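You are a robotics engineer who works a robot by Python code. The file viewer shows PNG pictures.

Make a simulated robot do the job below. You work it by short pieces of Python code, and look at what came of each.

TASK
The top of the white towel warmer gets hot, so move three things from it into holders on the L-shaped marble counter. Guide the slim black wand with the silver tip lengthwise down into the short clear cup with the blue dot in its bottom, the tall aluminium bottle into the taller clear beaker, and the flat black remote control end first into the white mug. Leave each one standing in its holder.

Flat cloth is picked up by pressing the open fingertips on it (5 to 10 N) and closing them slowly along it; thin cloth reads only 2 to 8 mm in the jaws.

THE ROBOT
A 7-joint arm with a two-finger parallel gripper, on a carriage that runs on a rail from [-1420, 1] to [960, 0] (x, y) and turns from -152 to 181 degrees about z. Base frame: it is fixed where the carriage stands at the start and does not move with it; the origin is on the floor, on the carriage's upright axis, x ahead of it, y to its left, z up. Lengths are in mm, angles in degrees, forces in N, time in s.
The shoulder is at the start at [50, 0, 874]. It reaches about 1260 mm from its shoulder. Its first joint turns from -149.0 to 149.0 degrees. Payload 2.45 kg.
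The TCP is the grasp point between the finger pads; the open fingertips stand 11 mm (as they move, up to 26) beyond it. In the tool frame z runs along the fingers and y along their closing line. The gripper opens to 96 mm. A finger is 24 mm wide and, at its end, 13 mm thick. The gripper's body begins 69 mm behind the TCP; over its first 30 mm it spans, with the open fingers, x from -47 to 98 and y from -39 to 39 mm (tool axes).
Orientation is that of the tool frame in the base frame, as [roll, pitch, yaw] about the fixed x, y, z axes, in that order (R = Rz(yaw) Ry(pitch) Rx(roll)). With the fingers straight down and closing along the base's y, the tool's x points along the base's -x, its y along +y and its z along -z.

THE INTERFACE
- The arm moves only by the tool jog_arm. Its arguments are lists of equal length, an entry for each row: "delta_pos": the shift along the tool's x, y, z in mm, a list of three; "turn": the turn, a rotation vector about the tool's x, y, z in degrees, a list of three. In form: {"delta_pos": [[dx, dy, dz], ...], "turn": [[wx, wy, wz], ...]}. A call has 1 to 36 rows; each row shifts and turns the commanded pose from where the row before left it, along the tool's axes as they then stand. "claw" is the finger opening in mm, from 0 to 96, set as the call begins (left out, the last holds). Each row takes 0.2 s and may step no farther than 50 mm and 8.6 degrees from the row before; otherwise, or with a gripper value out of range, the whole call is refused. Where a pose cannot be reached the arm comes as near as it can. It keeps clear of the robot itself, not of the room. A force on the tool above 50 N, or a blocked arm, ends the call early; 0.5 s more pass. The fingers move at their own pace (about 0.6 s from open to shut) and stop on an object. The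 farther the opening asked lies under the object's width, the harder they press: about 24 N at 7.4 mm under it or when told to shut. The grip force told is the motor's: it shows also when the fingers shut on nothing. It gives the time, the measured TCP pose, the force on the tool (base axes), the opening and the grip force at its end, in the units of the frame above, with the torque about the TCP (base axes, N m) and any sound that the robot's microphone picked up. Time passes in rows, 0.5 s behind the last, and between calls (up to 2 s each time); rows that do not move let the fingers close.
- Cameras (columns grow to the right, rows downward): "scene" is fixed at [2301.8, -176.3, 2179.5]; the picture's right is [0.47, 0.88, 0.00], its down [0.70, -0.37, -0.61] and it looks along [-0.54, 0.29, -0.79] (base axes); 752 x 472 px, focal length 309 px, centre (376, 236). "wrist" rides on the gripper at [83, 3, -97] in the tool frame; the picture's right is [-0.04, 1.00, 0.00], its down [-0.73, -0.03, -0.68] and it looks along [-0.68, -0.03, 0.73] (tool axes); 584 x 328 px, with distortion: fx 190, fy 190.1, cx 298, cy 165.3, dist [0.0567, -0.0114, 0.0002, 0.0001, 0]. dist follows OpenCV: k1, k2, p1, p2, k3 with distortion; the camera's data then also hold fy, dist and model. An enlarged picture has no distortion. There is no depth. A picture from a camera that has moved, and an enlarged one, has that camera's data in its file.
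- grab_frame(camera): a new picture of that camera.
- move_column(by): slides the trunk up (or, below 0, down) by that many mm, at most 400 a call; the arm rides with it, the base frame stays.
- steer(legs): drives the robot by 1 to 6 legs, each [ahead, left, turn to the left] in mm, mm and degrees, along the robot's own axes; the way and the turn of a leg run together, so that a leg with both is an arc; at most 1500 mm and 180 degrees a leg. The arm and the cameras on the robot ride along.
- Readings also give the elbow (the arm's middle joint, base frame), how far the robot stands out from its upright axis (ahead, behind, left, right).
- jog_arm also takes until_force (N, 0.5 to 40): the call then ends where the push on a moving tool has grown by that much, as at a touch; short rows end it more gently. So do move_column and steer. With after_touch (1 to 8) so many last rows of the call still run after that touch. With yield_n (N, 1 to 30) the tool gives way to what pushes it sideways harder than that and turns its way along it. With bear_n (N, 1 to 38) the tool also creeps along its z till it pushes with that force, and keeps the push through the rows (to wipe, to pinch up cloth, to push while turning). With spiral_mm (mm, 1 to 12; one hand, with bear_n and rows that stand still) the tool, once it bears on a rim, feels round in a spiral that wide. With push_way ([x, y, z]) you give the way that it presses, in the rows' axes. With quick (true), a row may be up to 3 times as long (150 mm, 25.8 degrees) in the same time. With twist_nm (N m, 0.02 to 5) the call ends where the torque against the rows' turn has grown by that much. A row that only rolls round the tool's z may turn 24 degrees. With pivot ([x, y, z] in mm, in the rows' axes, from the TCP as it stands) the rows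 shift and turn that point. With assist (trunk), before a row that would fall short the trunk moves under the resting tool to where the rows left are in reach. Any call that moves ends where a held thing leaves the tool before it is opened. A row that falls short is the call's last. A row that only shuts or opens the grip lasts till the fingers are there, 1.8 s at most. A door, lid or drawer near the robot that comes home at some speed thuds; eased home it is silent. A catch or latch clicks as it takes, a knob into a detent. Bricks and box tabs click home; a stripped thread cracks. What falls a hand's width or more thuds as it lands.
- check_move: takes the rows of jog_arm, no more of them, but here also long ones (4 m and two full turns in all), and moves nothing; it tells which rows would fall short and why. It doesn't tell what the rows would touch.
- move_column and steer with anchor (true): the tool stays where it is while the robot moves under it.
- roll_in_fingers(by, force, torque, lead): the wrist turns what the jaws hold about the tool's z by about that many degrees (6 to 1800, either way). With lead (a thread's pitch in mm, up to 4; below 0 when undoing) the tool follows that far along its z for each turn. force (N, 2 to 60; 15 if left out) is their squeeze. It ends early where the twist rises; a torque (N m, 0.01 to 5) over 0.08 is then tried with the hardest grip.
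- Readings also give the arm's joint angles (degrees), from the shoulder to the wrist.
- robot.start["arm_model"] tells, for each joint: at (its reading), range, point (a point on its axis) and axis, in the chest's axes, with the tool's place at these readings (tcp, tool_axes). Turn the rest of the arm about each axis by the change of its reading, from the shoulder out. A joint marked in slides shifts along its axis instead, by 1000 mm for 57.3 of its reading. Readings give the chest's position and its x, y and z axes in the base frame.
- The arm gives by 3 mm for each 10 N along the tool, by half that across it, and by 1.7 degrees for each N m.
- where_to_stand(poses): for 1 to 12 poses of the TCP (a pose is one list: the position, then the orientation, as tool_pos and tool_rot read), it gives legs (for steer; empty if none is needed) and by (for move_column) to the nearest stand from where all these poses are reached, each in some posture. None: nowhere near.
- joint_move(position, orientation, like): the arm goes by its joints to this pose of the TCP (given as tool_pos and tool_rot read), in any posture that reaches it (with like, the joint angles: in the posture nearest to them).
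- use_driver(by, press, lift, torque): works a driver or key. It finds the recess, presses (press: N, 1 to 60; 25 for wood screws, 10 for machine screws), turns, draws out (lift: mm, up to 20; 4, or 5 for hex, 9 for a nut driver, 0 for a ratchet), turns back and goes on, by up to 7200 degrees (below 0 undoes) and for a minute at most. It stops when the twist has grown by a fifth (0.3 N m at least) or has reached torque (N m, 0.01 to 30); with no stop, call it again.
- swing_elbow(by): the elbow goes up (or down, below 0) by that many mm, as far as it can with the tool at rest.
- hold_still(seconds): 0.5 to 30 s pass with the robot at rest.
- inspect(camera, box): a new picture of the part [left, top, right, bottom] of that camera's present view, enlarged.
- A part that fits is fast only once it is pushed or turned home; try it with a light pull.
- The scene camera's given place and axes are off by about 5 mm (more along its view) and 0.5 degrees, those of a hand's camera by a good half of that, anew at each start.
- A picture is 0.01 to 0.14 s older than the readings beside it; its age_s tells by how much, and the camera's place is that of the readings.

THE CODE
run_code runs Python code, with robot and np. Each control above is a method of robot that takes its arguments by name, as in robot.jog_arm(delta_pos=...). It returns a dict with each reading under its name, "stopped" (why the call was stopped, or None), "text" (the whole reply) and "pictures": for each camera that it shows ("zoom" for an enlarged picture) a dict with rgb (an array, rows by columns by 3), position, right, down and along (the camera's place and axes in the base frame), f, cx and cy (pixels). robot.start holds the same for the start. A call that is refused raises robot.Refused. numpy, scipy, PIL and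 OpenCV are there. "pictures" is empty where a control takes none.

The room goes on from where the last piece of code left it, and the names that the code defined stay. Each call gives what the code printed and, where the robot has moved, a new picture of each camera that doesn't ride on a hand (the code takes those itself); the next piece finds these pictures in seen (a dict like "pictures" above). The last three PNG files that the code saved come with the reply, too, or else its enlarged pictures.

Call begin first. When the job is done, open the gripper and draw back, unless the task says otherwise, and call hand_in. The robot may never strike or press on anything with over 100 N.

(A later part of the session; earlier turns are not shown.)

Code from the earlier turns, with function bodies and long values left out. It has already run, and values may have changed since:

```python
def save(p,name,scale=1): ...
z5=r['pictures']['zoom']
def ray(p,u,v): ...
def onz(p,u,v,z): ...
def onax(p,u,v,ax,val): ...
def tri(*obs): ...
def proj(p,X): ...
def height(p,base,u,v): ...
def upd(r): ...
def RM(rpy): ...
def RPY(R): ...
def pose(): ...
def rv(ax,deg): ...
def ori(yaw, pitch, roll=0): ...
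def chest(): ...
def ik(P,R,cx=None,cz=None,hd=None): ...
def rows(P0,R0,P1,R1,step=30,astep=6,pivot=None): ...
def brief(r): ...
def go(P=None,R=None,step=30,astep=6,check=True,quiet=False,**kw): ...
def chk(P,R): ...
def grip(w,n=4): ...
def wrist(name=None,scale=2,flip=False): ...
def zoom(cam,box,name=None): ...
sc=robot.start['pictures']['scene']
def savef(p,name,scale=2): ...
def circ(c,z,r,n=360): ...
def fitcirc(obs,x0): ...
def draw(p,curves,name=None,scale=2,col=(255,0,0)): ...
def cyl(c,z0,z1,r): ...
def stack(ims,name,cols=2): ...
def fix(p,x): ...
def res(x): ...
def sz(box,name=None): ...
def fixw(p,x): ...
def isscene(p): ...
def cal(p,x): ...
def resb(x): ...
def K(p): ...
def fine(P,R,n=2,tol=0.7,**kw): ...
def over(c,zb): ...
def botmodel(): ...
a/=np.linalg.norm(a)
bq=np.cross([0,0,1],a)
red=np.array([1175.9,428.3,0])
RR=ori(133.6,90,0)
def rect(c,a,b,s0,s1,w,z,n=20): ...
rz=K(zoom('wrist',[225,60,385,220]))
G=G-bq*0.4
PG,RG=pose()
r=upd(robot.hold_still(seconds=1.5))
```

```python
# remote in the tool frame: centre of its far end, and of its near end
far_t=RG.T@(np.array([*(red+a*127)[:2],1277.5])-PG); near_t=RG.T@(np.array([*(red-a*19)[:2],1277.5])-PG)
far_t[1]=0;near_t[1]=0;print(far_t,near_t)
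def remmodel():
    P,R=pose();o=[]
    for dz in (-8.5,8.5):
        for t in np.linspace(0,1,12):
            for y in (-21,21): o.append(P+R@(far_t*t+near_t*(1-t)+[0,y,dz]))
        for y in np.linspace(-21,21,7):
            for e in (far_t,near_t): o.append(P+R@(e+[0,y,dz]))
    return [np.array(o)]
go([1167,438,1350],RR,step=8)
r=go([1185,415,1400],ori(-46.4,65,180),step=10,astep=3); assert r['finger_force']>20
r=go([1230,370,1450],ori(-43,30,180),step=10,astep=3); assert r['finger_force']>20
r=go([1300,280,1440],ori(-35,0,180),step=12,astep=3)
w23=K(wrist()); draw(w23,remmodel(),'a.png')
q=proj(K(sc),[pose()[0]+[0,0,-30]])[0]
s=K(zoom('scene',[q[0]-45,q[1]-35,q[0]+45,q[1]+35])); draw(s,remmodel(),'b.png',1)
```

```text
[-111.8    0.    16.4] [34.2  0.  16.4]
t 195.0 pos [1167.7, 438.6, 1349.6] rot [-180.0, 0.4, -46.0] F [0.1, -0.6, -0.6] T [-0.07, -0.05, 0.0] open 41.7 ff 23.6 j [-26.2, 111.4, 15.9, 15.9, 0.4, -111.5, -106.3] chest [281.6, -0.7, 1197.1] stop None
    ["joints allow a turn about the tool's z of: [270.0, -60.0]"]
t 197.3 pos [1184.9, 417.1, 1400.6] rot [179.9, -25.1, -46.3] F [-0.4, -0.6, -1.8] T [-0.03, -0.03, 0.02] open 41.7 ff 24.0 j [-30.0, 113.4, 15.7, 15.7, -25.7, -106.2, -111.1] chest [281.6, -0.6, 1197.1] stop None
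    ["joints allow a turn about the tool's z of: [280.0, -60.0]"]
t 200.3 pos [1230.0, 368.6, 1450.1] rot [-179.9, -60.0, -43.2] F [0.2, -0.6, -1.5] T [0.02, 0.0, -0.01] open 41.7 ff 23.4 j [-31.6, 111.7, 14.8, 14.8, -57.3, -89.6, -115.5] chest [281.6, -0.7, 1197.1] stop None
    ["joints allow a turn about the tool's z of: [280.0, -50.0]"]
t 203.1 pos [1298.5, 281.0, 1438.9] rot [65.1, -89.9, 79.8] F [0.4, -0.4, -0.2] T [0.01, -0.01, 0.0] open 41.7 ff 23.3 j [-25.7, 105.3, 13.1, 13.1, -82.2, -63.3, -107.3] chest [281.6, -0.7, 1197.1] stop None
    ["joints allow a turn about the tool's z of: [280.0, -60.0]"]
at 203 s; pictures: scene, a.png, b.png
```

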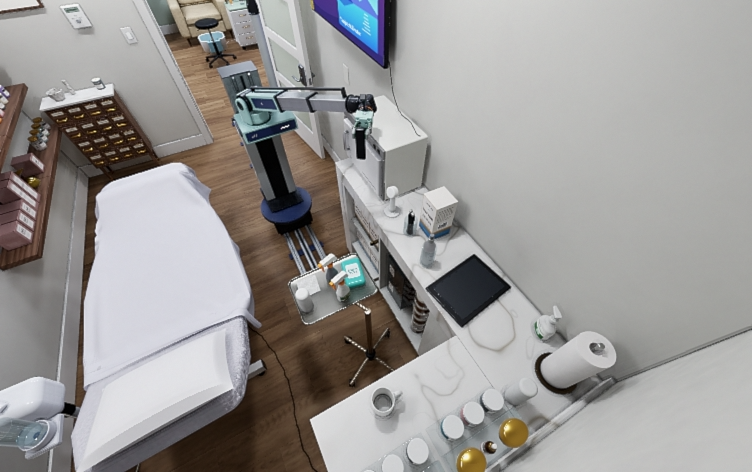

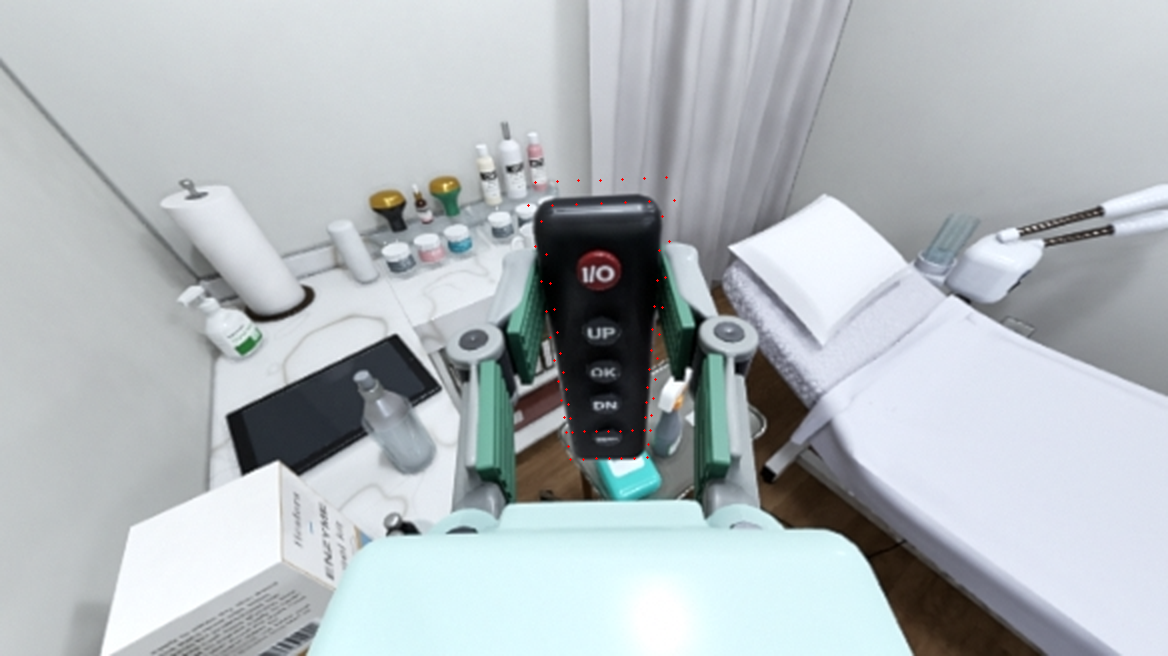

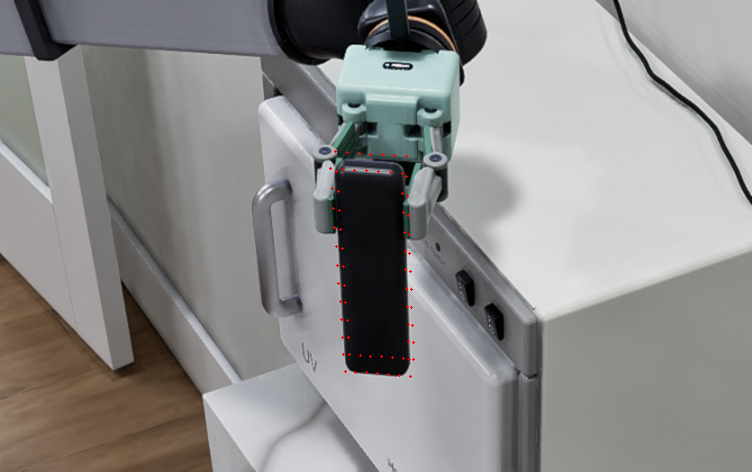

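```python
RMg=ori(-30,0,180)
r=go([1400,40,1350],RMg,step=18,astep=3); assert r['finger_force']>20
r=upd(robot.steer(legs=[[620,0,0]])); brief(r); assert r['finger_force']>20
MUG=np.array([2128.1,-68.4,0]); dz_=RMg[:,2]
def tcp_for(zb,offs=7,R=None):
    R=RMg if R is None else R
    return np.array([MUG[0],MUG[1],zb])+dz_*offs-R@far_t
go(tcp_for(1120),RMg,step=15)
go(tcp_for(1030),RMg,step=12)
fine(tcp_for(1030),RMg,tol=1.2)
C=remmodel()+[circ(MUG,1011,39.5,40)]
w24=K(wrist()); draw(w24,C,'a.png')
s=K(zoom('scene',[340,362,430,437])); draw(s,C,'b.png',1)
```

```text
t 206.8 pos [1401.3, 42.6, 1348.3] rot [27.5, -89.9, 122.8] F [-1.1, -0.2, -1.6] T [0.02, 0.03, -0.03] open 41.7 ff 24.1 j [-8.1, 99.7, 12.8, 12.8, -78.5, -40.2, -105.1] chest [281.6, -0.5, 1197.1] stop None
    ["joints allow a turn about the tool's z of: [270.0, -60.0]"]
t 210.6 pos [2025.4, 40.5, 1349.5] rot [29.0, -90.0, 121.4] F [-0.2, 0.7, -1.2] T [0.04, 0.0, 0.01] open 41.7 ff 23.7 j [-8.1, 99.7, 12.8, 12.8, -78.4, -40.2, -105.1] chest [904.5, -0.4, 1197.4] stop None
t 213.6 pos [2118.1, -63.6, 1231.3] rot [3.5, -89.9, 146.2] F [0.7, -0.5, -1.2] T [-0.01, 0.02, 0.03] open 41.7 ff 23.7 j [-1.2, 92.1, 14.9, 14.9, -87.0, -32.9, -93.6] chest [904.8, -0.2, 1197.4] stop None
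    ["joints allow a turn about the tool's z of: [260.0, -80.0]"]
t 215.9 pos [2121.9, -65.1, 1141.5] rot [19.8, -89.8, 130.3] F [-0.3, 1.2, 0.1] T [0.04, 0.0, -0.01] open 41.7 ff 23.5 j [-1.0, 86.9, 14.9, 14.9, -95.1, -32.3, -84.0] chest [904.8, -0.2, 1197.4] stop None
    ["joints allow a turn about the tool's z of: [250.0, -80.0]"]
t 217.0 pos [2118.8, -63.8, 1142.0] rot [-161.7, -89.9, -48.5] F [0.7, 0.0, -0.3] T [-0.01, 0.04, 0.05] open 41.7 ff 23.6 j [-1.1, 86.9, 14.9, 14.9, -95.0, -32.9, -84.1] chest [904.8, -0.2, 1197.4] stop None
    ["joints allow a turn about the tool's z of: [250.0, -80.0]"]
at 217 s; pictures: scene, a.png, b.png
```

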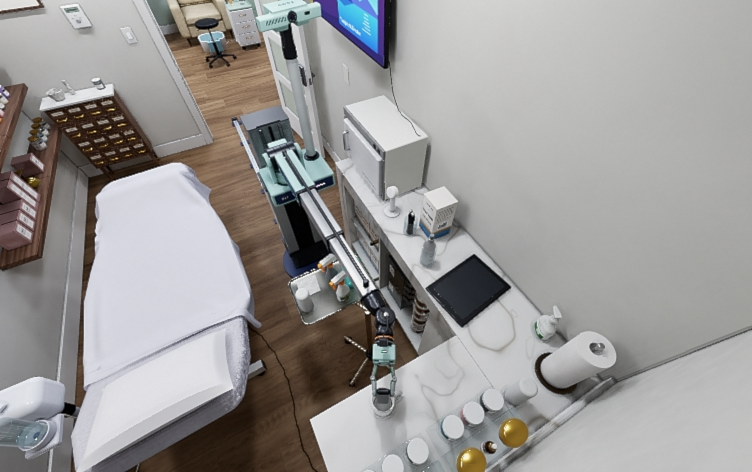

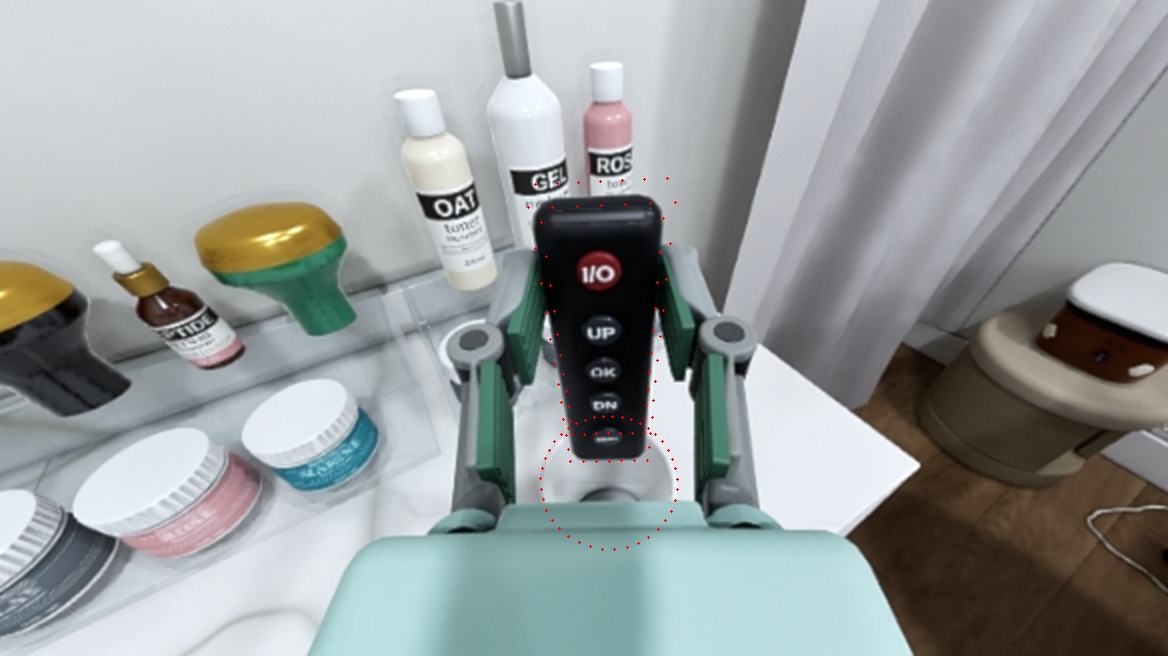

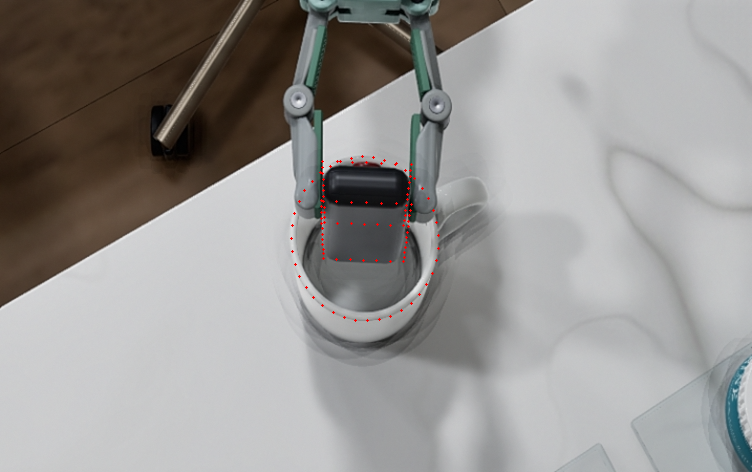

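```python
print('spray collar',tri((K(z5),323,119),(w23,672/2,407/2)))
print('wipes corner',tri((K(z5),357,106),(w23,612/2,497/2)))
r=go(tcp_for(945),RMg,step=5,until_force=2.5)
if not r['stopped']:
    r=go(tcp_for(915),RMg,step=1,until_force=2.0)
r=upd(robot.hold_still(seconds=1));brief(r)
P,R=pose();print('end',P+R@far_t)
C=remmodel()+[circ(MUG,1011,39.5,40)]
w25=K(wrist('a.png'))
s=K(zoom('scene',[350,367,420,427],'b.png'))
```

```text
spray collar (array([1495. ,   -6.6,  928.9]), array([1.7, 1.7]))
wipes corner (array([1449.9,  117. ,  823.6]), array([43.9, 43.9]))
t 221.1 pos [2119.9, -66.1, 1058.6] rot [34.9, -89.9, 115.4] F [-0.2, -0.2, -1.2] T [0.03, 0.04, -0.01] open 41.7 ff 23.6 j [-0.9, 82.0, 15.1, 15.1, -102.6, -33.0, -75.1] chest [904.8, -0.2, 1197.4] stop None
    ["joints allow a turn about the tool's z of: [240.0, -90.0]"]
t 226.0 pos [2122.1, -63.7, 1038.2] rot [-27.5, -89.9, 177.4] F [-0.2, -0.3, 1.6] T [0.01, -0.05, -0.03] open 41.7 ff 23.4 j [-1.1, 80.9, 15.3, 15.3, -104.0, -34.0, -73.3] chest [904.6, -0.2, 1197.4] stop stopped in row 22: the force on the tool changed by as much as was asked; the commanded pose now lies on the row's line, as far along as the tool got
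    ["joints allow a turn about the tool's z of: [240.0, -100.0]", "stopped in row 22: the force on the tool changed by as much as was asked; the commanded pose now lies on the row's line, as far along as the tool got"]
t 227.0 pos [2120.7, -63.5, 1038.8] rot [-0.7, -90.0, 150.5] F [-0.5, 0.0, -0.1] T [-0.01, 0.01, 0.02] open 41.7 ff 23.3 j [-1.1, 80.9, 15.3, 15.3, -103.7, -33.9, -73.6] chest [904.6, -0.2, 1197.4] stop None
    ['mean force: [0.32, -0.24, 0.23]']
end [2134.9  -71.7  927. ]
at 227 s; pictures: scene, a.png, b.png
```

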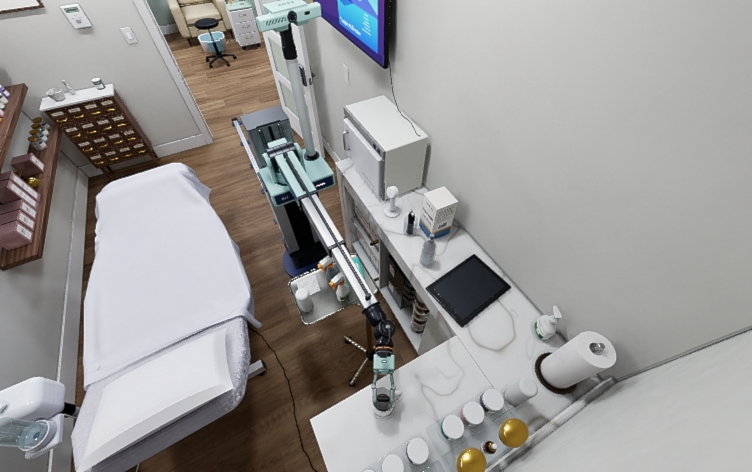

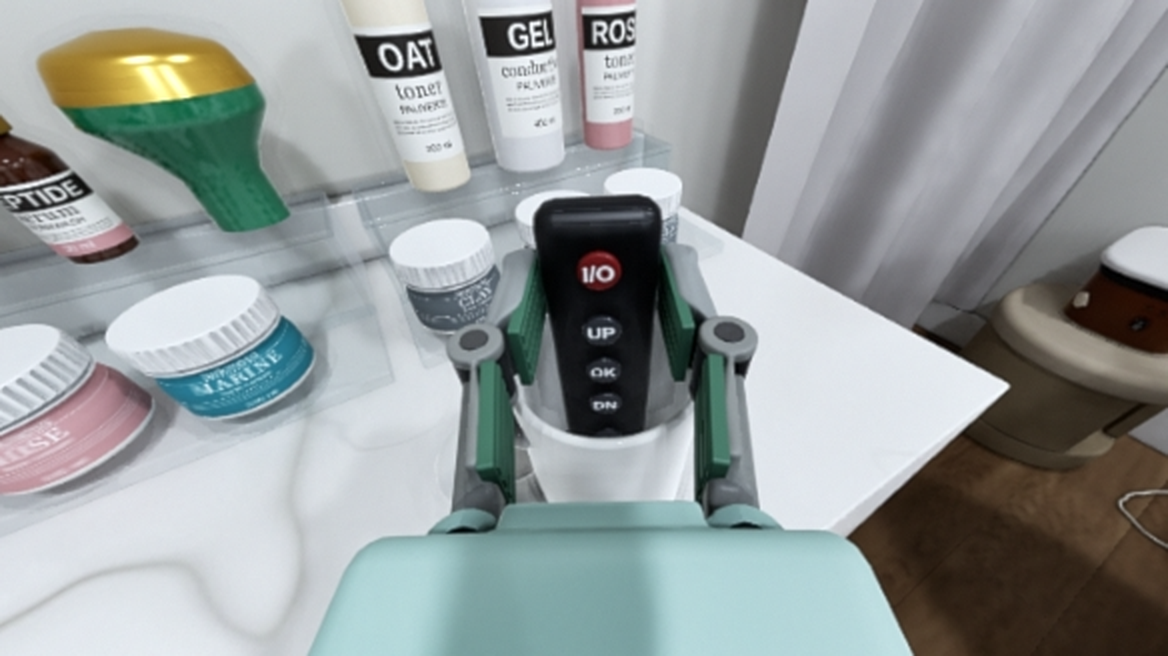

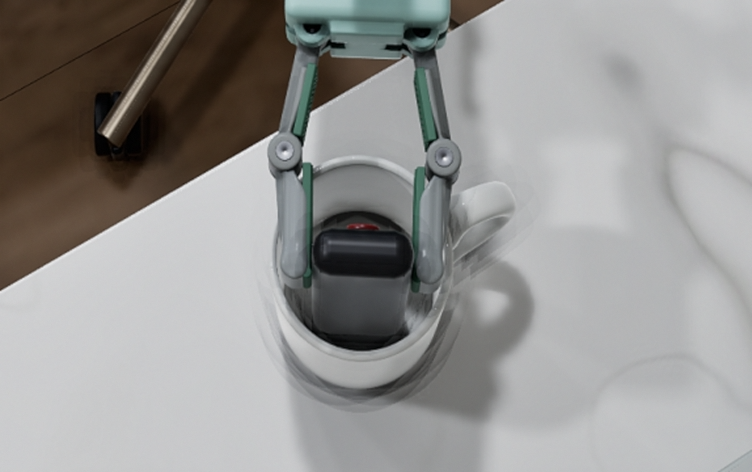

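```python
piv=(far_t+[0,0,5]).tolist()
r=upd(robot.jog_arm(delta_pos=[[0,0,0]]*14,turn=[[0,-0.5,0]]*14,pivot=piv,until_force=2.0));brief(r)
r=upd(robot.hold_still(seconds=1));brief(r)
P,R=pose();print('end',P+R@far_t,'pitch',np.degrees(np.arcsin(-R[2,2])))
w26=K(wrist('a.png'))
s=K(zoom('scene',[355,372,415,427],'b.png'))
```

```text
t 230.0 pos [2130.3, -68.9, 1040.7] rot [-178.0, -85.0, -32.2] F [0.0, 0.0, 0.2] T [0.0, -0.05, 0.04] open 41.7 ff 23.5 j [-0.8, 82.2, 15.4, 15.4, -92.7, -32.4, -83.3] chest [904.6, -0.2, 1197.4] stop stopped in row 12: the force on the tool changed by as much as was asked; the commanded pose now lies on the row's line, as far along as the tool got
    ["joints allow a turn about the tool's z of: [250.0, -80.0]", "stopped in row 12: the force on the tool changed by as much as was asked; the commanded pose now lies on the row's line, as far along as the tool got"]
t 231.0 pos [2130.3, -67.9, 1041.0] rot [-179.5, -84.8, -30.9] F [0.8, -1.8, 2.5] T [-0.06, -0.11, -0.05] open 41.7 ff 22.9 j [-0.9, 82.2, 15.4, 15.4, -92.3, -32.5, -83.9] chest [904.4, -0.3, 1197.4] stop None
    ['mean force: [-0.01, -0.81, 1.76]']
end [2135.7  -71.   928.2] pitch 5.199801454535266
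at 231 s; pictures: scene, a.png, b.png
```

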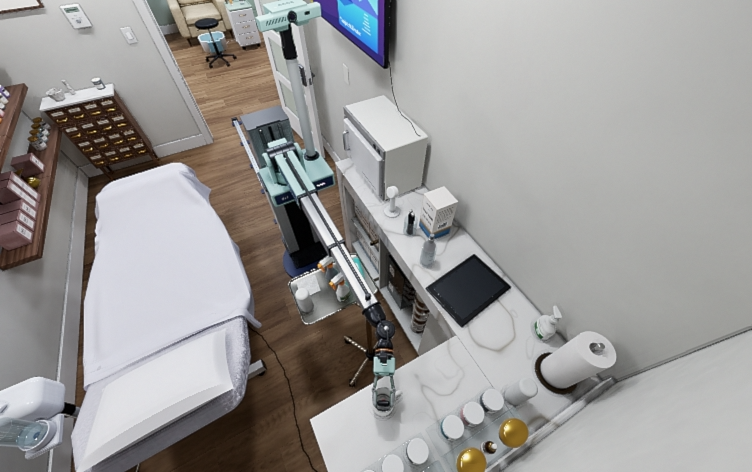

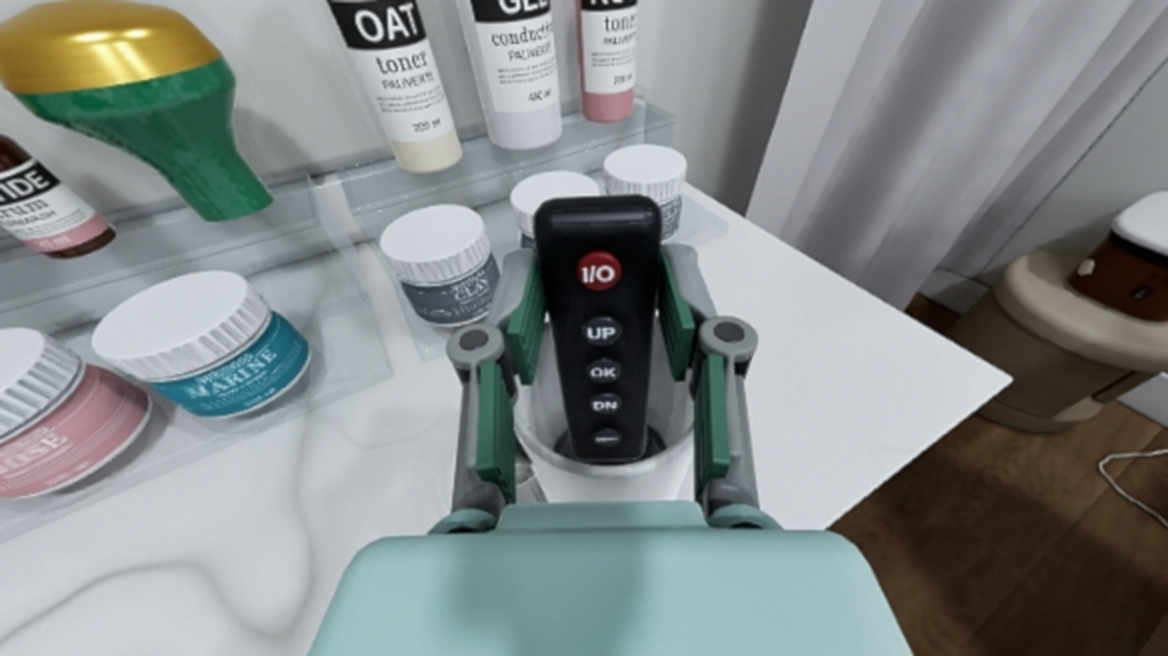

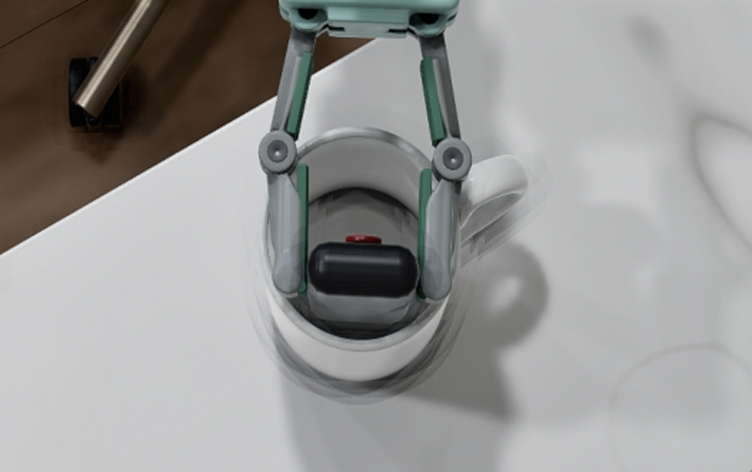

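```python
piv=(far_t+[0,0,9]).tolist()
r=upd(robot.jog_arm(delta_pos=[[0.1,0,0]]*4,turn=[[0,-0.5,0]]*4,pivot=piv,until_force=2.5));brief(r)
r=upd(robot.hold_still(seconds=0.8));brief(r)
P,R=pose();print('end',P+R@far_t,'pitch',np.degrees(np.arcsin(-R[2,2])))
grip(47,5)
grip(64,5)
w27=K(wrist('a.png'))
s=K(zoom('scene',[355,372,415,427],'b.png'))
```

```text
t 232.2 pos [2134.5, -70.1, 1041.7] rot [-179.6, -82.7, -30.6] F [-0.2, 0.2, 0.2] T [-0.05, 0.0, 0.01] open 41.7 ff 23.7 j [-0.7, 82.7, 15.5, 15.5, -87.6, -32.2, -88.1] chest [904.6, -0.2, 1197.4] stop None
    ["joints allow a turn about the tool's z of: [260.0, -80.0]"]
t 233.0 pos [2134.6, -70.1, 1041.7] rot [-179.5, -82.6, -30.8] F [0.0, -0.1, 0.5] T [-0.01, 0.01, -0.04] open 41.7 ff 23.9 j [-0.7, 82.7, 15.5, 15.5, -87.6, -32.2, -88.1] chest [904.7, -0.2, 1197.4] stop None
    ['mean force: [-0.25, 0.44, 0.04]']
end [2136.3  -70.9  928.8] pitch 7.399716653523868
t 234.5 pos [2134.0, -70.2, 1041.6] rot [-179.5, -82.6, -30.8] F [-0.7, 0.3, 0.0] T [-0.02, -0.02, -0.01] open 47.4 ff 0.1 j [-0.7, 82.8, 15.5, 15.5, -87.6, -32.2, -88.1] chest [904.7, -0.2, 1197.4] stop None
    ['mean force: [-0.12, 0.11, -0.05]', "joints allow a turn about the tool's z of: [260.0, -80.0]"]
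t 235.9 pos [2134.0, -70.2, 1041.6] rot [-179.5, -82.6, -30.8] F [-0.3, 0.7, 0.1] T [0.04, 0.01, 0.02] open 64.6 ff 0.1 j [-0.7, 82.8, 15.5, 15.5, -87.6, -32.2, -88.1] chest [904.7, -0.2, 1197.4] stop None
    ['mean force: [0.11, 0.13, -0.02]', "joints allow a turn about the tool's z of: [260.0, -80.0]"]
at 236 s; pictures: scene, a.png, b.png
```

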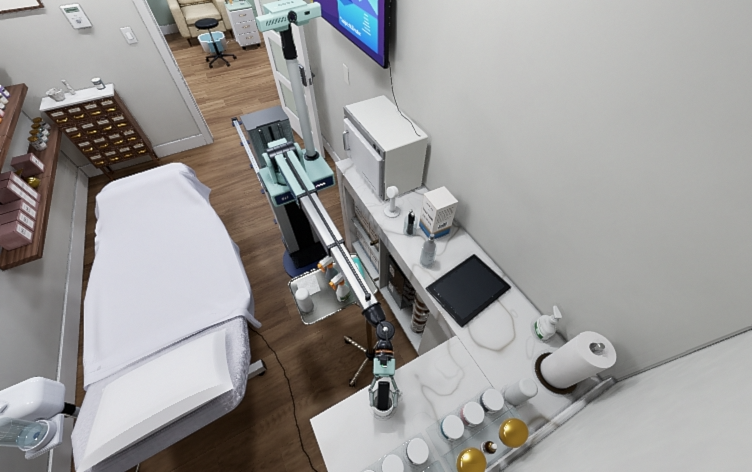

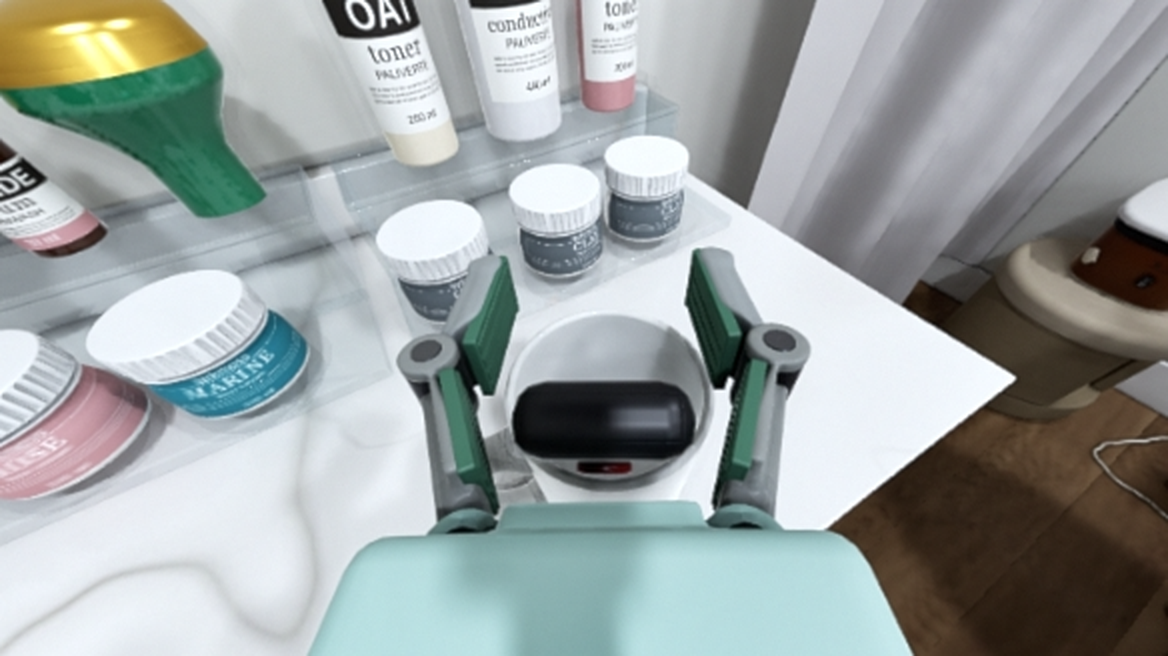

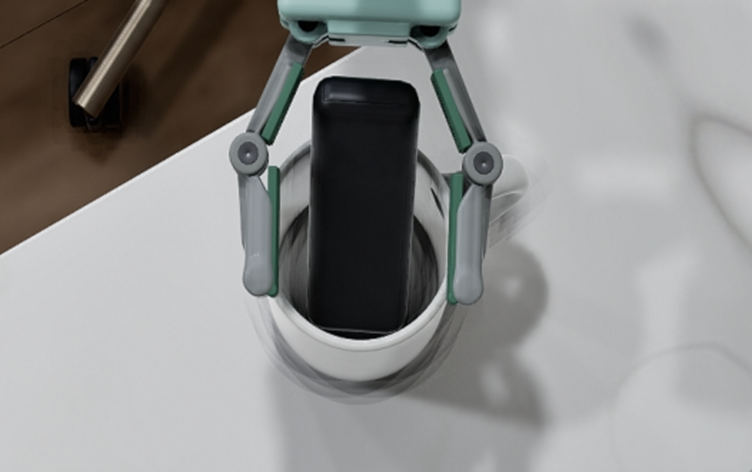

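```python
T,e=tri((w27,604/2-.25,424/2-.25),(s,366,91));print('top',T,e)
Bk=onz(s,357,331,932);print('bottom back edge',Bk)
hz=np.array([np.cos(np.radians(-30)),np.sin(np.radians(-30)),0]);lat=np.cross([0,0,1],hz)
for X in (T,Bk): print((X-MUG)@hz,(X-MUG)@lat,X[2])
def remat(B,lean,yaw=-30):
    R=ori(yaw,lean,180);o=[]
    for dz in (-8.5,8.5):
        for t in np.linspace(0,146,12):
            for y in (-21,21): o.append(B+R@np.array([t,y,dz]))
        for y in np.linspace(-21,21,7):
            for t in (0,146): o.append(B+R@np.array([t,y,dz]))
    return np.array(o)
B0=MUG+hz*9+lat*0+[0,0,930]
C=[remat(B0,-19),circ(MUG,1011,39.5,40)]
draw(w27,C,'a.png');draw(s,C,'b.png',1)
```

```text
top [2091.9  -45.9 1060. ] [0.8 0.8]
bottom back edge [2145.9  -79.2  932. ]
-42.579687625107965 1.431812504704145 1060.0449539216377
20.800949734273136 -0.4423801636578456 932.0
at 236 s; pictures: a.png, b.png
```

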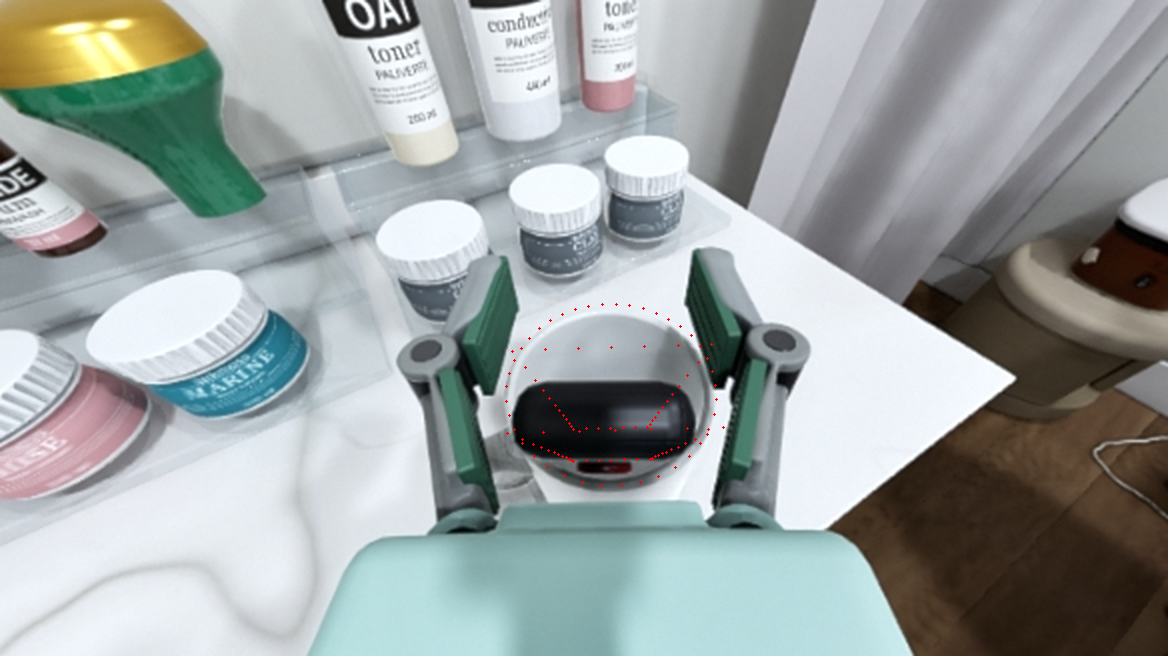

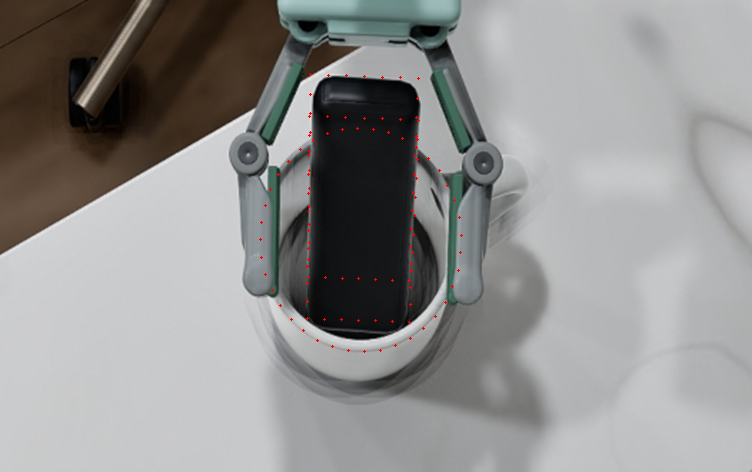

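```python
P,R=pose();R2=ori(-30,7,180)
tgt=MUG+hz*(-39)+lat*1.0+[0,0,1040]
go(tgt,R2,step=5,until_force=3)
fine(tgt,R2,n=1,tol=1.5)
grip(52,3)
w28=K(wrist('a.png'))
s=K(zoom('scene',[352,362,418,422],'b.png'))
```

```text
t 238.4 pos [2093.5, -49.3, 1040.6] rot [-179.6, -82.6, -30.2] F [0.4, -0.2, 0.2] T [0.02, -0.01, 0.01] open 64.6 ff 0.1 j [-2.0, 82.4, 14.4, 14.4, -88.1, -33.0, -87.4] chest [904.6, -0.2, 1197.4] stop None
    ["joints allow a turn about the tool's z of: [260.0, -80.0]"]
t 239.0 pos [2095.0, -47.3, 1039.8] rot [-179.1, -83.2, -30.7] F [-0.5, -0.4, -0.3] T [-0.03, 0.0, -0.01] open 64.6 ff 0.0 j [-2.1, 82.2, 14.5, 14.5, -89.2, -33.1, -86.3] chest [904.7, -0.2, 1197.4] stop None
    ["joints allow a turn about the tool's z of: [260.0, -80.0]"]
t 240.2 pos [2094.9, -47.3, 1039.9] rot [-179.1, -83.2, -30.6] F [0.6, -0.2, -0.7] T [-0.04, 0.01, 0.0] open 52.1 ff 0.1 j [-2.1, 82.2, 14.5, 14.5, -89.3, -33.1, -86.3] chest [904.7, -0.2, 1197.4] stop None
    ['mean force: [0.27, 0.09, -0.16]', "joints allow a turn about the tool's z of: [260.0, -80.0]"]
at 240 s; pictures: scene, a.png, b.png
```

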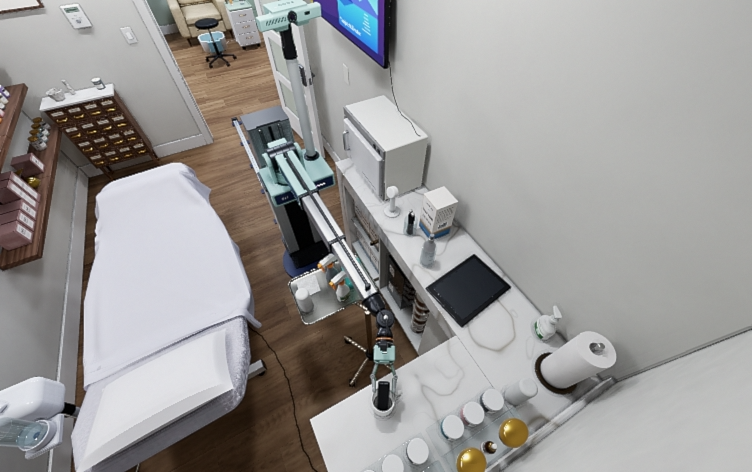

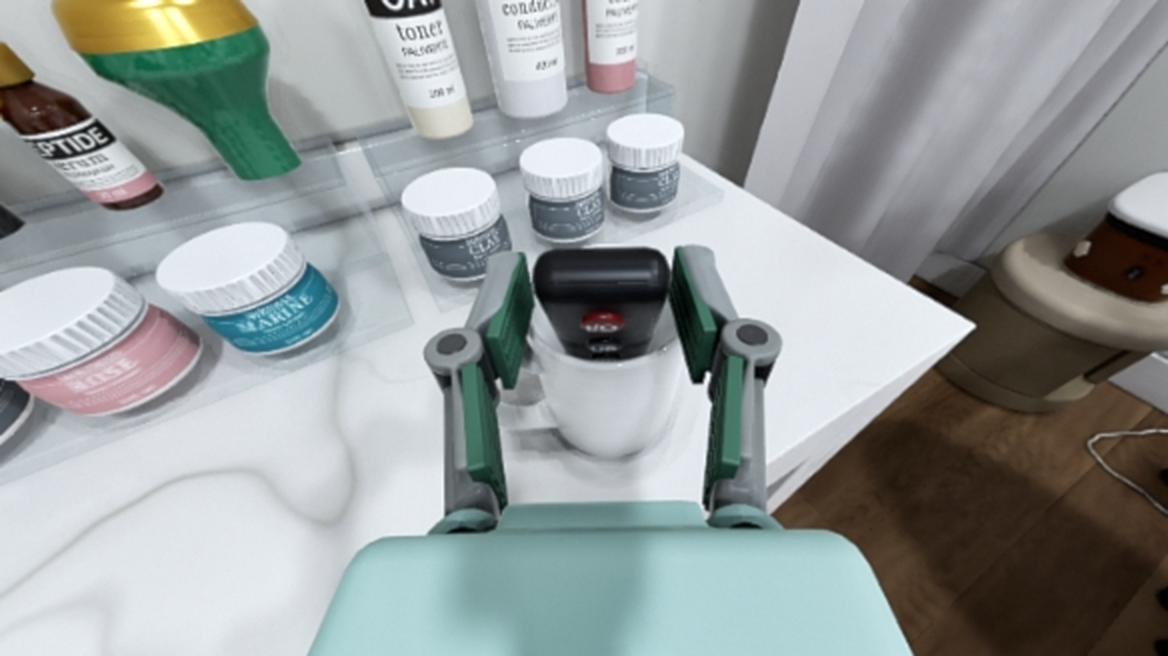

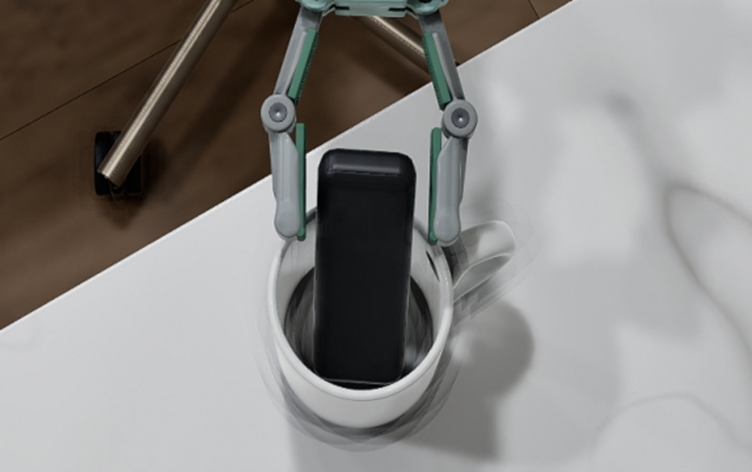

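```python
T2,e=tri((w27,604/2-.25,424/2-.25),(w28,601/2-.25,270/2-.25),(s,367,163));print('top',(T2-MUG)@hz,(T2-MUG)@lat,T2[2],e)
Rb,e=tri((w27,604/2-.25,467/2-.25),(w28,603/2-.25,324/2-.25));print('red',(Rb-MUG)@hz,(Rb-MUG)@lat,Rb[2],e)
grip(46,3)
grip(0,6)
PG,RG=pose()
foot=MUG+hz*12+[0,0,930.5]
foot_t=RG.T@(foot-PG);foot_t[1]=0
Rrem_t=RG.T@ori(-30,-22,180)
def place(s_,z,lean):
    R=ori(-30,lean,180)@Rrem_t.T
    return MUG+hz*s_+[0,0,z]-R@foot_t,R
print(place(0,935,0),ik(*place(0,935,0)))
r=go(*place(11,935,-20),step=2,astep=1,until_force=3)
if not r['stopped']: r=go(*place(0,936,0),step=4,astep=1.5,until_force=3)
r=upd(robot.hold_still(seconds=0.6));brief(r)
def remnow():
    P,R=pose();Rr=R@Rrem_t;B=P+R@foot_t;o=[]
    for dz in (-8.5,8.5):
        for t in np.linspace(0,144,12):
            for y in (-21,21): o.append(B+Rr@np.array([t,y,dz]))
        for y in np.linspace(-21,21,7):
            for t in (0,144): o.append(B+Rr@np.array([t,y,dz]))
    return [np.array(o)]
w29=K(wrist()); 
wz29=K(zoom('wrist',[240,100,365,250]));stack([draw(wz29,[],scale=1),draw(wz29,remnow(),scale=1)],'a.png')
s29=K(zoom('scene',[355,372,415,427]));stack([draw(s29,[],scale=1),draw(s29,remnow(),scale=1)],'b.png')
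```

```text
top -42.3218634120563 1.8947126547412223 1060.4944771143328 [0.5 0.9 1.1]
red -44.19711721685642 2.7569656158897424 1039.8018605916768 [0. 0.]
t 241.2 pos [2094.9, -47.2, 1039.9] rot [-179.1, -83.2, -30.6] F [0.2, 0.0, 0.2] T [0.03, 0.01, 0.01] open 46.4 ff 0.0 j [-2.1, 82.2, 14.5, 14.5, -89.3, -33.1, -86.3] chest [904.7, -0.2, 1197.4] stop None
    ['mean force: [-0.42, -0.34, -0.14]', "joints allow a turn about the tool's z of: [260.0, -80.0]"]
t 242.8 pos [2094.8, -47.5, 1040.0] rot [-179.5, -83.1, -30.4] F [0.0, -0.1, 0.0] T [-0.01, 0.0, 0.03] open 42.0 ff 23.3 j [-2.1, 82.2, 14.5, 14.5, -89.3, -33.1, -86.3] chest [904.7, -0.2, 1197.4] stop None
    ['mean force: [0.12, -0.15, 0.14]', "joints allow a turn about the tool's z of: [260.0, -80.0]"]
(array([2122.3,  -65.3, 1055.7]), array([[ 0.4, -0.5,  0.8],
       [-0.2, -0.9, -0.4],
       [ 0.9, -0. , -0.5]])) {'W': array([1957.9,   29.2, 1160.5]), 'j1': np.float64(-0.5), 'el': np.float64(-2.1), 'L': 1004, 'w1': array([ -45.1,  -40.2, -125.9]), 'w2': array([134.9,  40.2,  54.1])}
t 244.0 pos [2097.6, -50.3, 1044.9] rot [179.8, -81.3, -29.8] F [-0.5, -0.3, 0.3] T [0.02, 0.02, 0.0] open 42.0 ff 23.9 j [-1.9, 83.0, 14.5, 14.5, -85.2, -33.0, -90.2] chest [904.8, -0.2, 1197.4] stop None
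    ["joints allow a turn about the tool's z of: [260.0, -80.0]"]
t 247.4 pos [2123.9, -64.3, 1057.0] rot [-179.6, -61.1, -30.2] F [0.2, -0.8, -1.0] T [-0.03, 0.0, 0.01] open 42.0 ff 23.6 j [-0.2, 88.1, 15.6, 15.6, -45.0, -40.4, -126.0] chest [904.8, -0.2, 1197.4] stop None
    ["joints allow a turn about the tool's z of: [290.0, -40.0]"]
t 248.0 pos [2123.8, -64.2, 1056.9] rot [-179.7, -61.0, -30.2] F [-0.4, -0.2, -1.0] T [-0.02, 0.01, 0.01] open 42.0 ff 23.8 j [-0.2, 88.1, 15.6, 15.6, -44.9, -40.5, -126.1] chest [904.8, -0.2, 1197.4] stop None
    ['mean force: [0.17, 0.02, -0.83]']
at 248 s; pictures: scene, a.png, b.png
```

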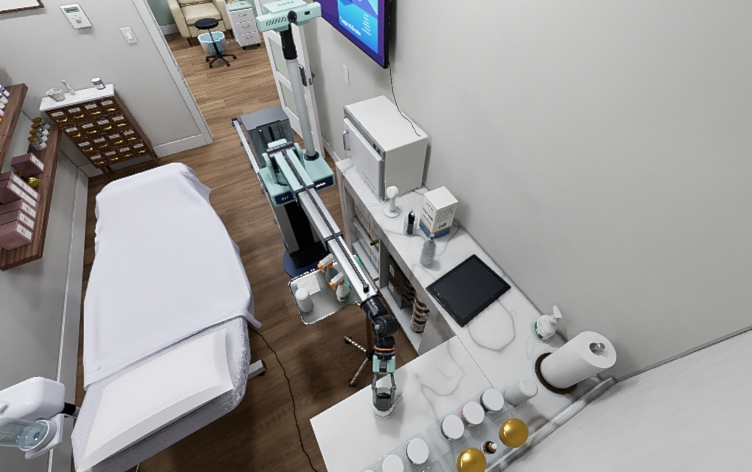

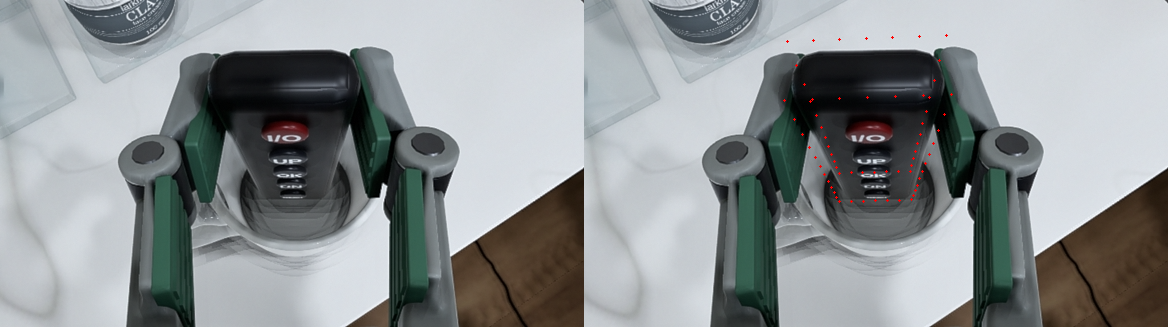

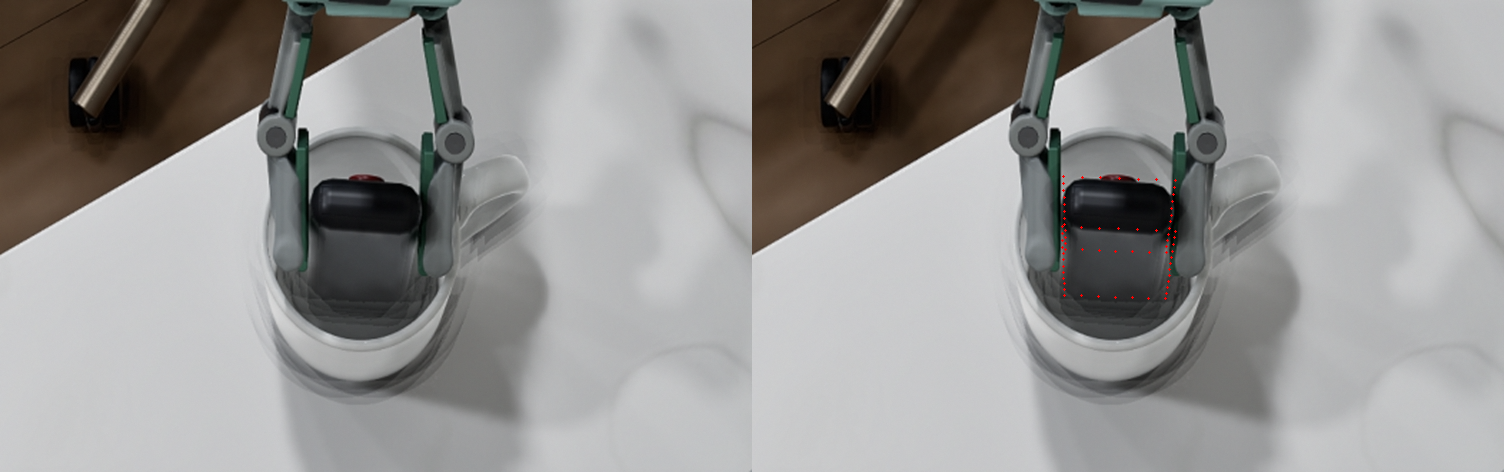

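```python
r=go(*place(-10,934,0),step=2,astep=1,until_force=3)
fine(*place(-10,934,0),n=1,tol=1.2)
r=go(*place(-10,920,0),step=0.7,astep=1,until_force=1.8)
r=upd(robot.hold_still(seconds=1));brief(r)
P,R=pose();F=P+R@foot_t;up=(R@Rrem_t)[:,0]
print('foot',(F-MUG)@hz,(F-MUG)@lat,F[2],'lean',np.degrees(up@hz),np.degrees(up@lat))
wz29=K(zoom('wrist',[240,100,365,250]));stack([draw(wz29,[],scale=1),draw(wz29,remnow(),scale=1)],'a.png')
s29=K(zoom('scene',[355,372,415,427]));stack([draw(s29,[],scale=1),draw(s29,remnow(),scale=1)],'b.png')
```

```text
t 249.7 pos [2113.8, -62.0, 1057.2] rot [-179.7, -61.0, -30.2] F [-0.1, 0.6, -1.1] T [0.03, 0.03, -0.02] open 42.0 ff 23.3 j [-0.4, 88.0, 15.3, 15.3, -45.2, -40.5, -125.7] chest [904.8, -0.2, 1197.4] stop None
    ["joints allow a turn about the tool's z of: [290.0, -40.0]"]
t 250.5 pos [2112.2, -60.9, 1053.8] rot [-179.7, -61.4, -30.2] F [-0.5, 0.4, -0.2] T [0.0, -0.01, 0.01] open 42.0 ff 24.0 j [-0.5, 87.7, 15.3, 15.3, -46.0, -40.2, -124.9] chest [904.8, -0.2, 1197.4] stop None
    ["joints allow a turn about the tool's z of: [290.0, -40.0]"]
t 252.5 pos [2112.2, -59.8, 1048.6] rot [-179.7, -61.5, -30.2] F [0.5, 0.3, -0.3] T [-0.01, 0.01, 0.0] open 42.0 ff 23.8 j [-0.5, 87.5, 15.3, 15.3, -46.3, -40.0, -124.5] chest [904.6, -0.2, 1197.4] stop stopped in row 8: the force on the tool changed by as much as was asked; the commanded pose now lies on the row's line, as far along as the tool got
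    ["joints allow a turn about the tool's z of: [290.0, -40.0]", "stopped in row 8: the force on the tool changed by as much as was asked; the commanded pose now lies on the row's line, as far along as the tool got"]
t 253.5 pos [2112.2, -59.7, 1048.6] rot [-179.7, -61.5, -30.2] F [0.3, 0.5, 0.4] T [0.01, -0.01, -0.03] open 42.0 ff 23.4 j [-0.5, 87.5, 15.3, 15.3, -46.3, -40.0, -124.6] chest [904.6, -0.2, 1197.4] stop None
    ['mean force: [0.02, -0.02, 0.29]']
foot -10.744379424655847 -0.1058591487894793 927.9117284471155 lean -0.4000050606520036 -0.05179007677422817
at 254 s; pictures: scene, a.png, b.png
```

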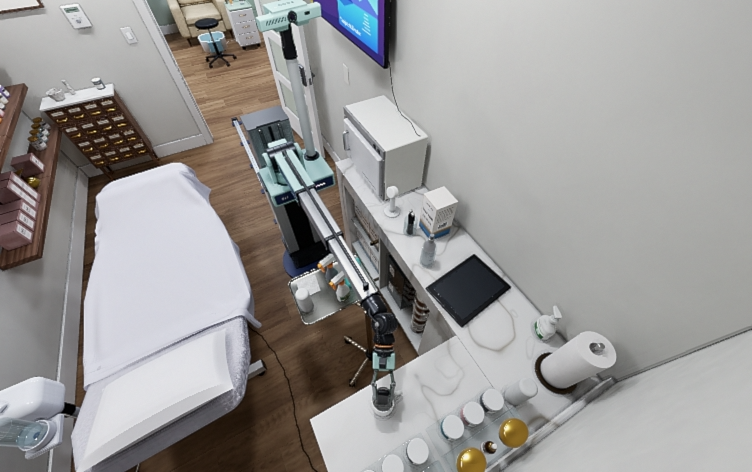

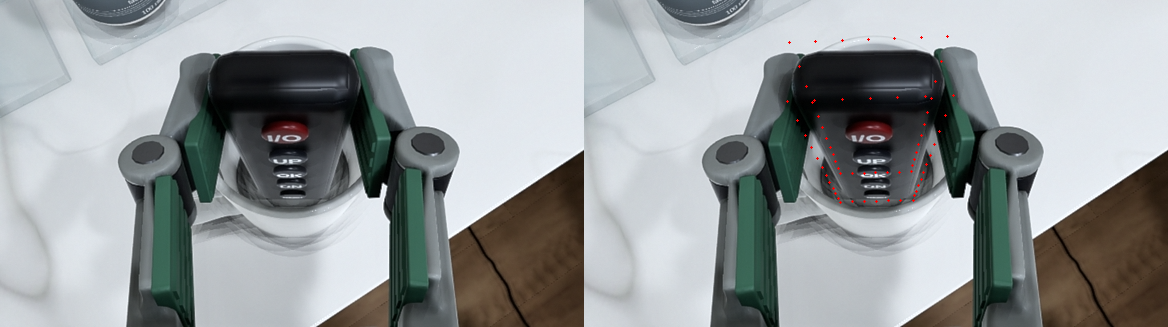

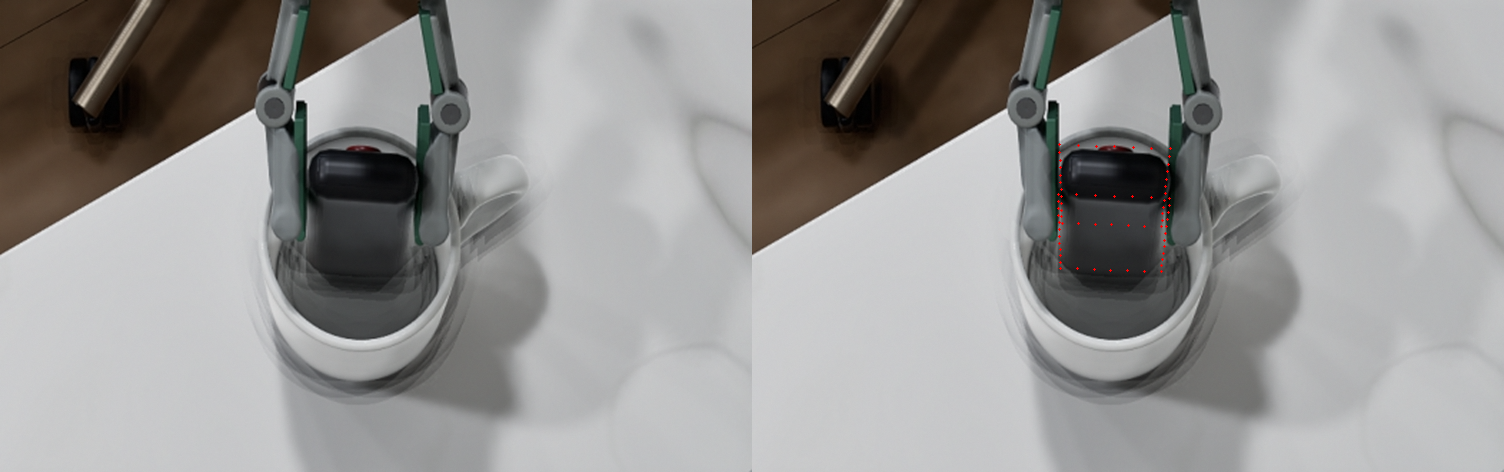

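```python
CR=remnow()
grip(47,5)
grip(66,5)
r=upd(robot.hold_still(seconds=2));brief(r)
wz30=K(zoom('wrist',[240,100,365,250]));stack([draw(wz30,[],scale=1),draw(wz30,CR,scale=1)],'a.png')
s30=K(zoom('scene',[355,372,415,427]));stack([draw(s30,[],scale=1),draw(s30,CR,scale=1)],'b.png')
```

```text
t 254.9 pos [2114.2, -60.5, 1049.4] rot [-179.7, -61.1, -30.4] F [-0.1, 0.7, 0.3] T [-0.02, -0.01, -0.01] open 47.0 ff 0.1 j [-0.5, 87.6, 15.3, 15.3, -45.6, -40.3, -125.2] chest [904.7, -0.2, 1197.4] stop None
    ['mean force: [0.02, -0.19, -0.02]', "joints allow a turn about the tool's z of: [290.0, -40.0]"]
t 256.3 pos [2114.2, -60.4, 1049.4] rot [-179.7, -61.1, -30.4] F [0.1, -0.7, -0.3] T [0.03, 0.03, 0.03] open 66.4 ff 0.0 j [-0.5, 87.6, 15.3, 15.3, -45.6, -40.3, -125.2] chest [904.7, -0.2, 1197.4] stop None
    ['mean force: [0.15, -0.15, 0.14]', "joints allow a turn about the tool's z of: [290.0, -40.0]"]
t 258.3 pos [2114.2, -60.4, 1049.4] rot [-179.7, -61.1, -30.4] F [-0.6, 0.2, 0.9] T [0.04, 0.01, -0.01] open 66.4 ff 0.0 j [-0.5, 87.6, 15.3, 15.3, -45.6, -40.3, -125.2] chest [904.7, -0.2, 1197.4] stop None
    ['mean force: [0.12, -0.05, 0.0]']
at 258 s; pictures: scene, a.png, b.png
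```

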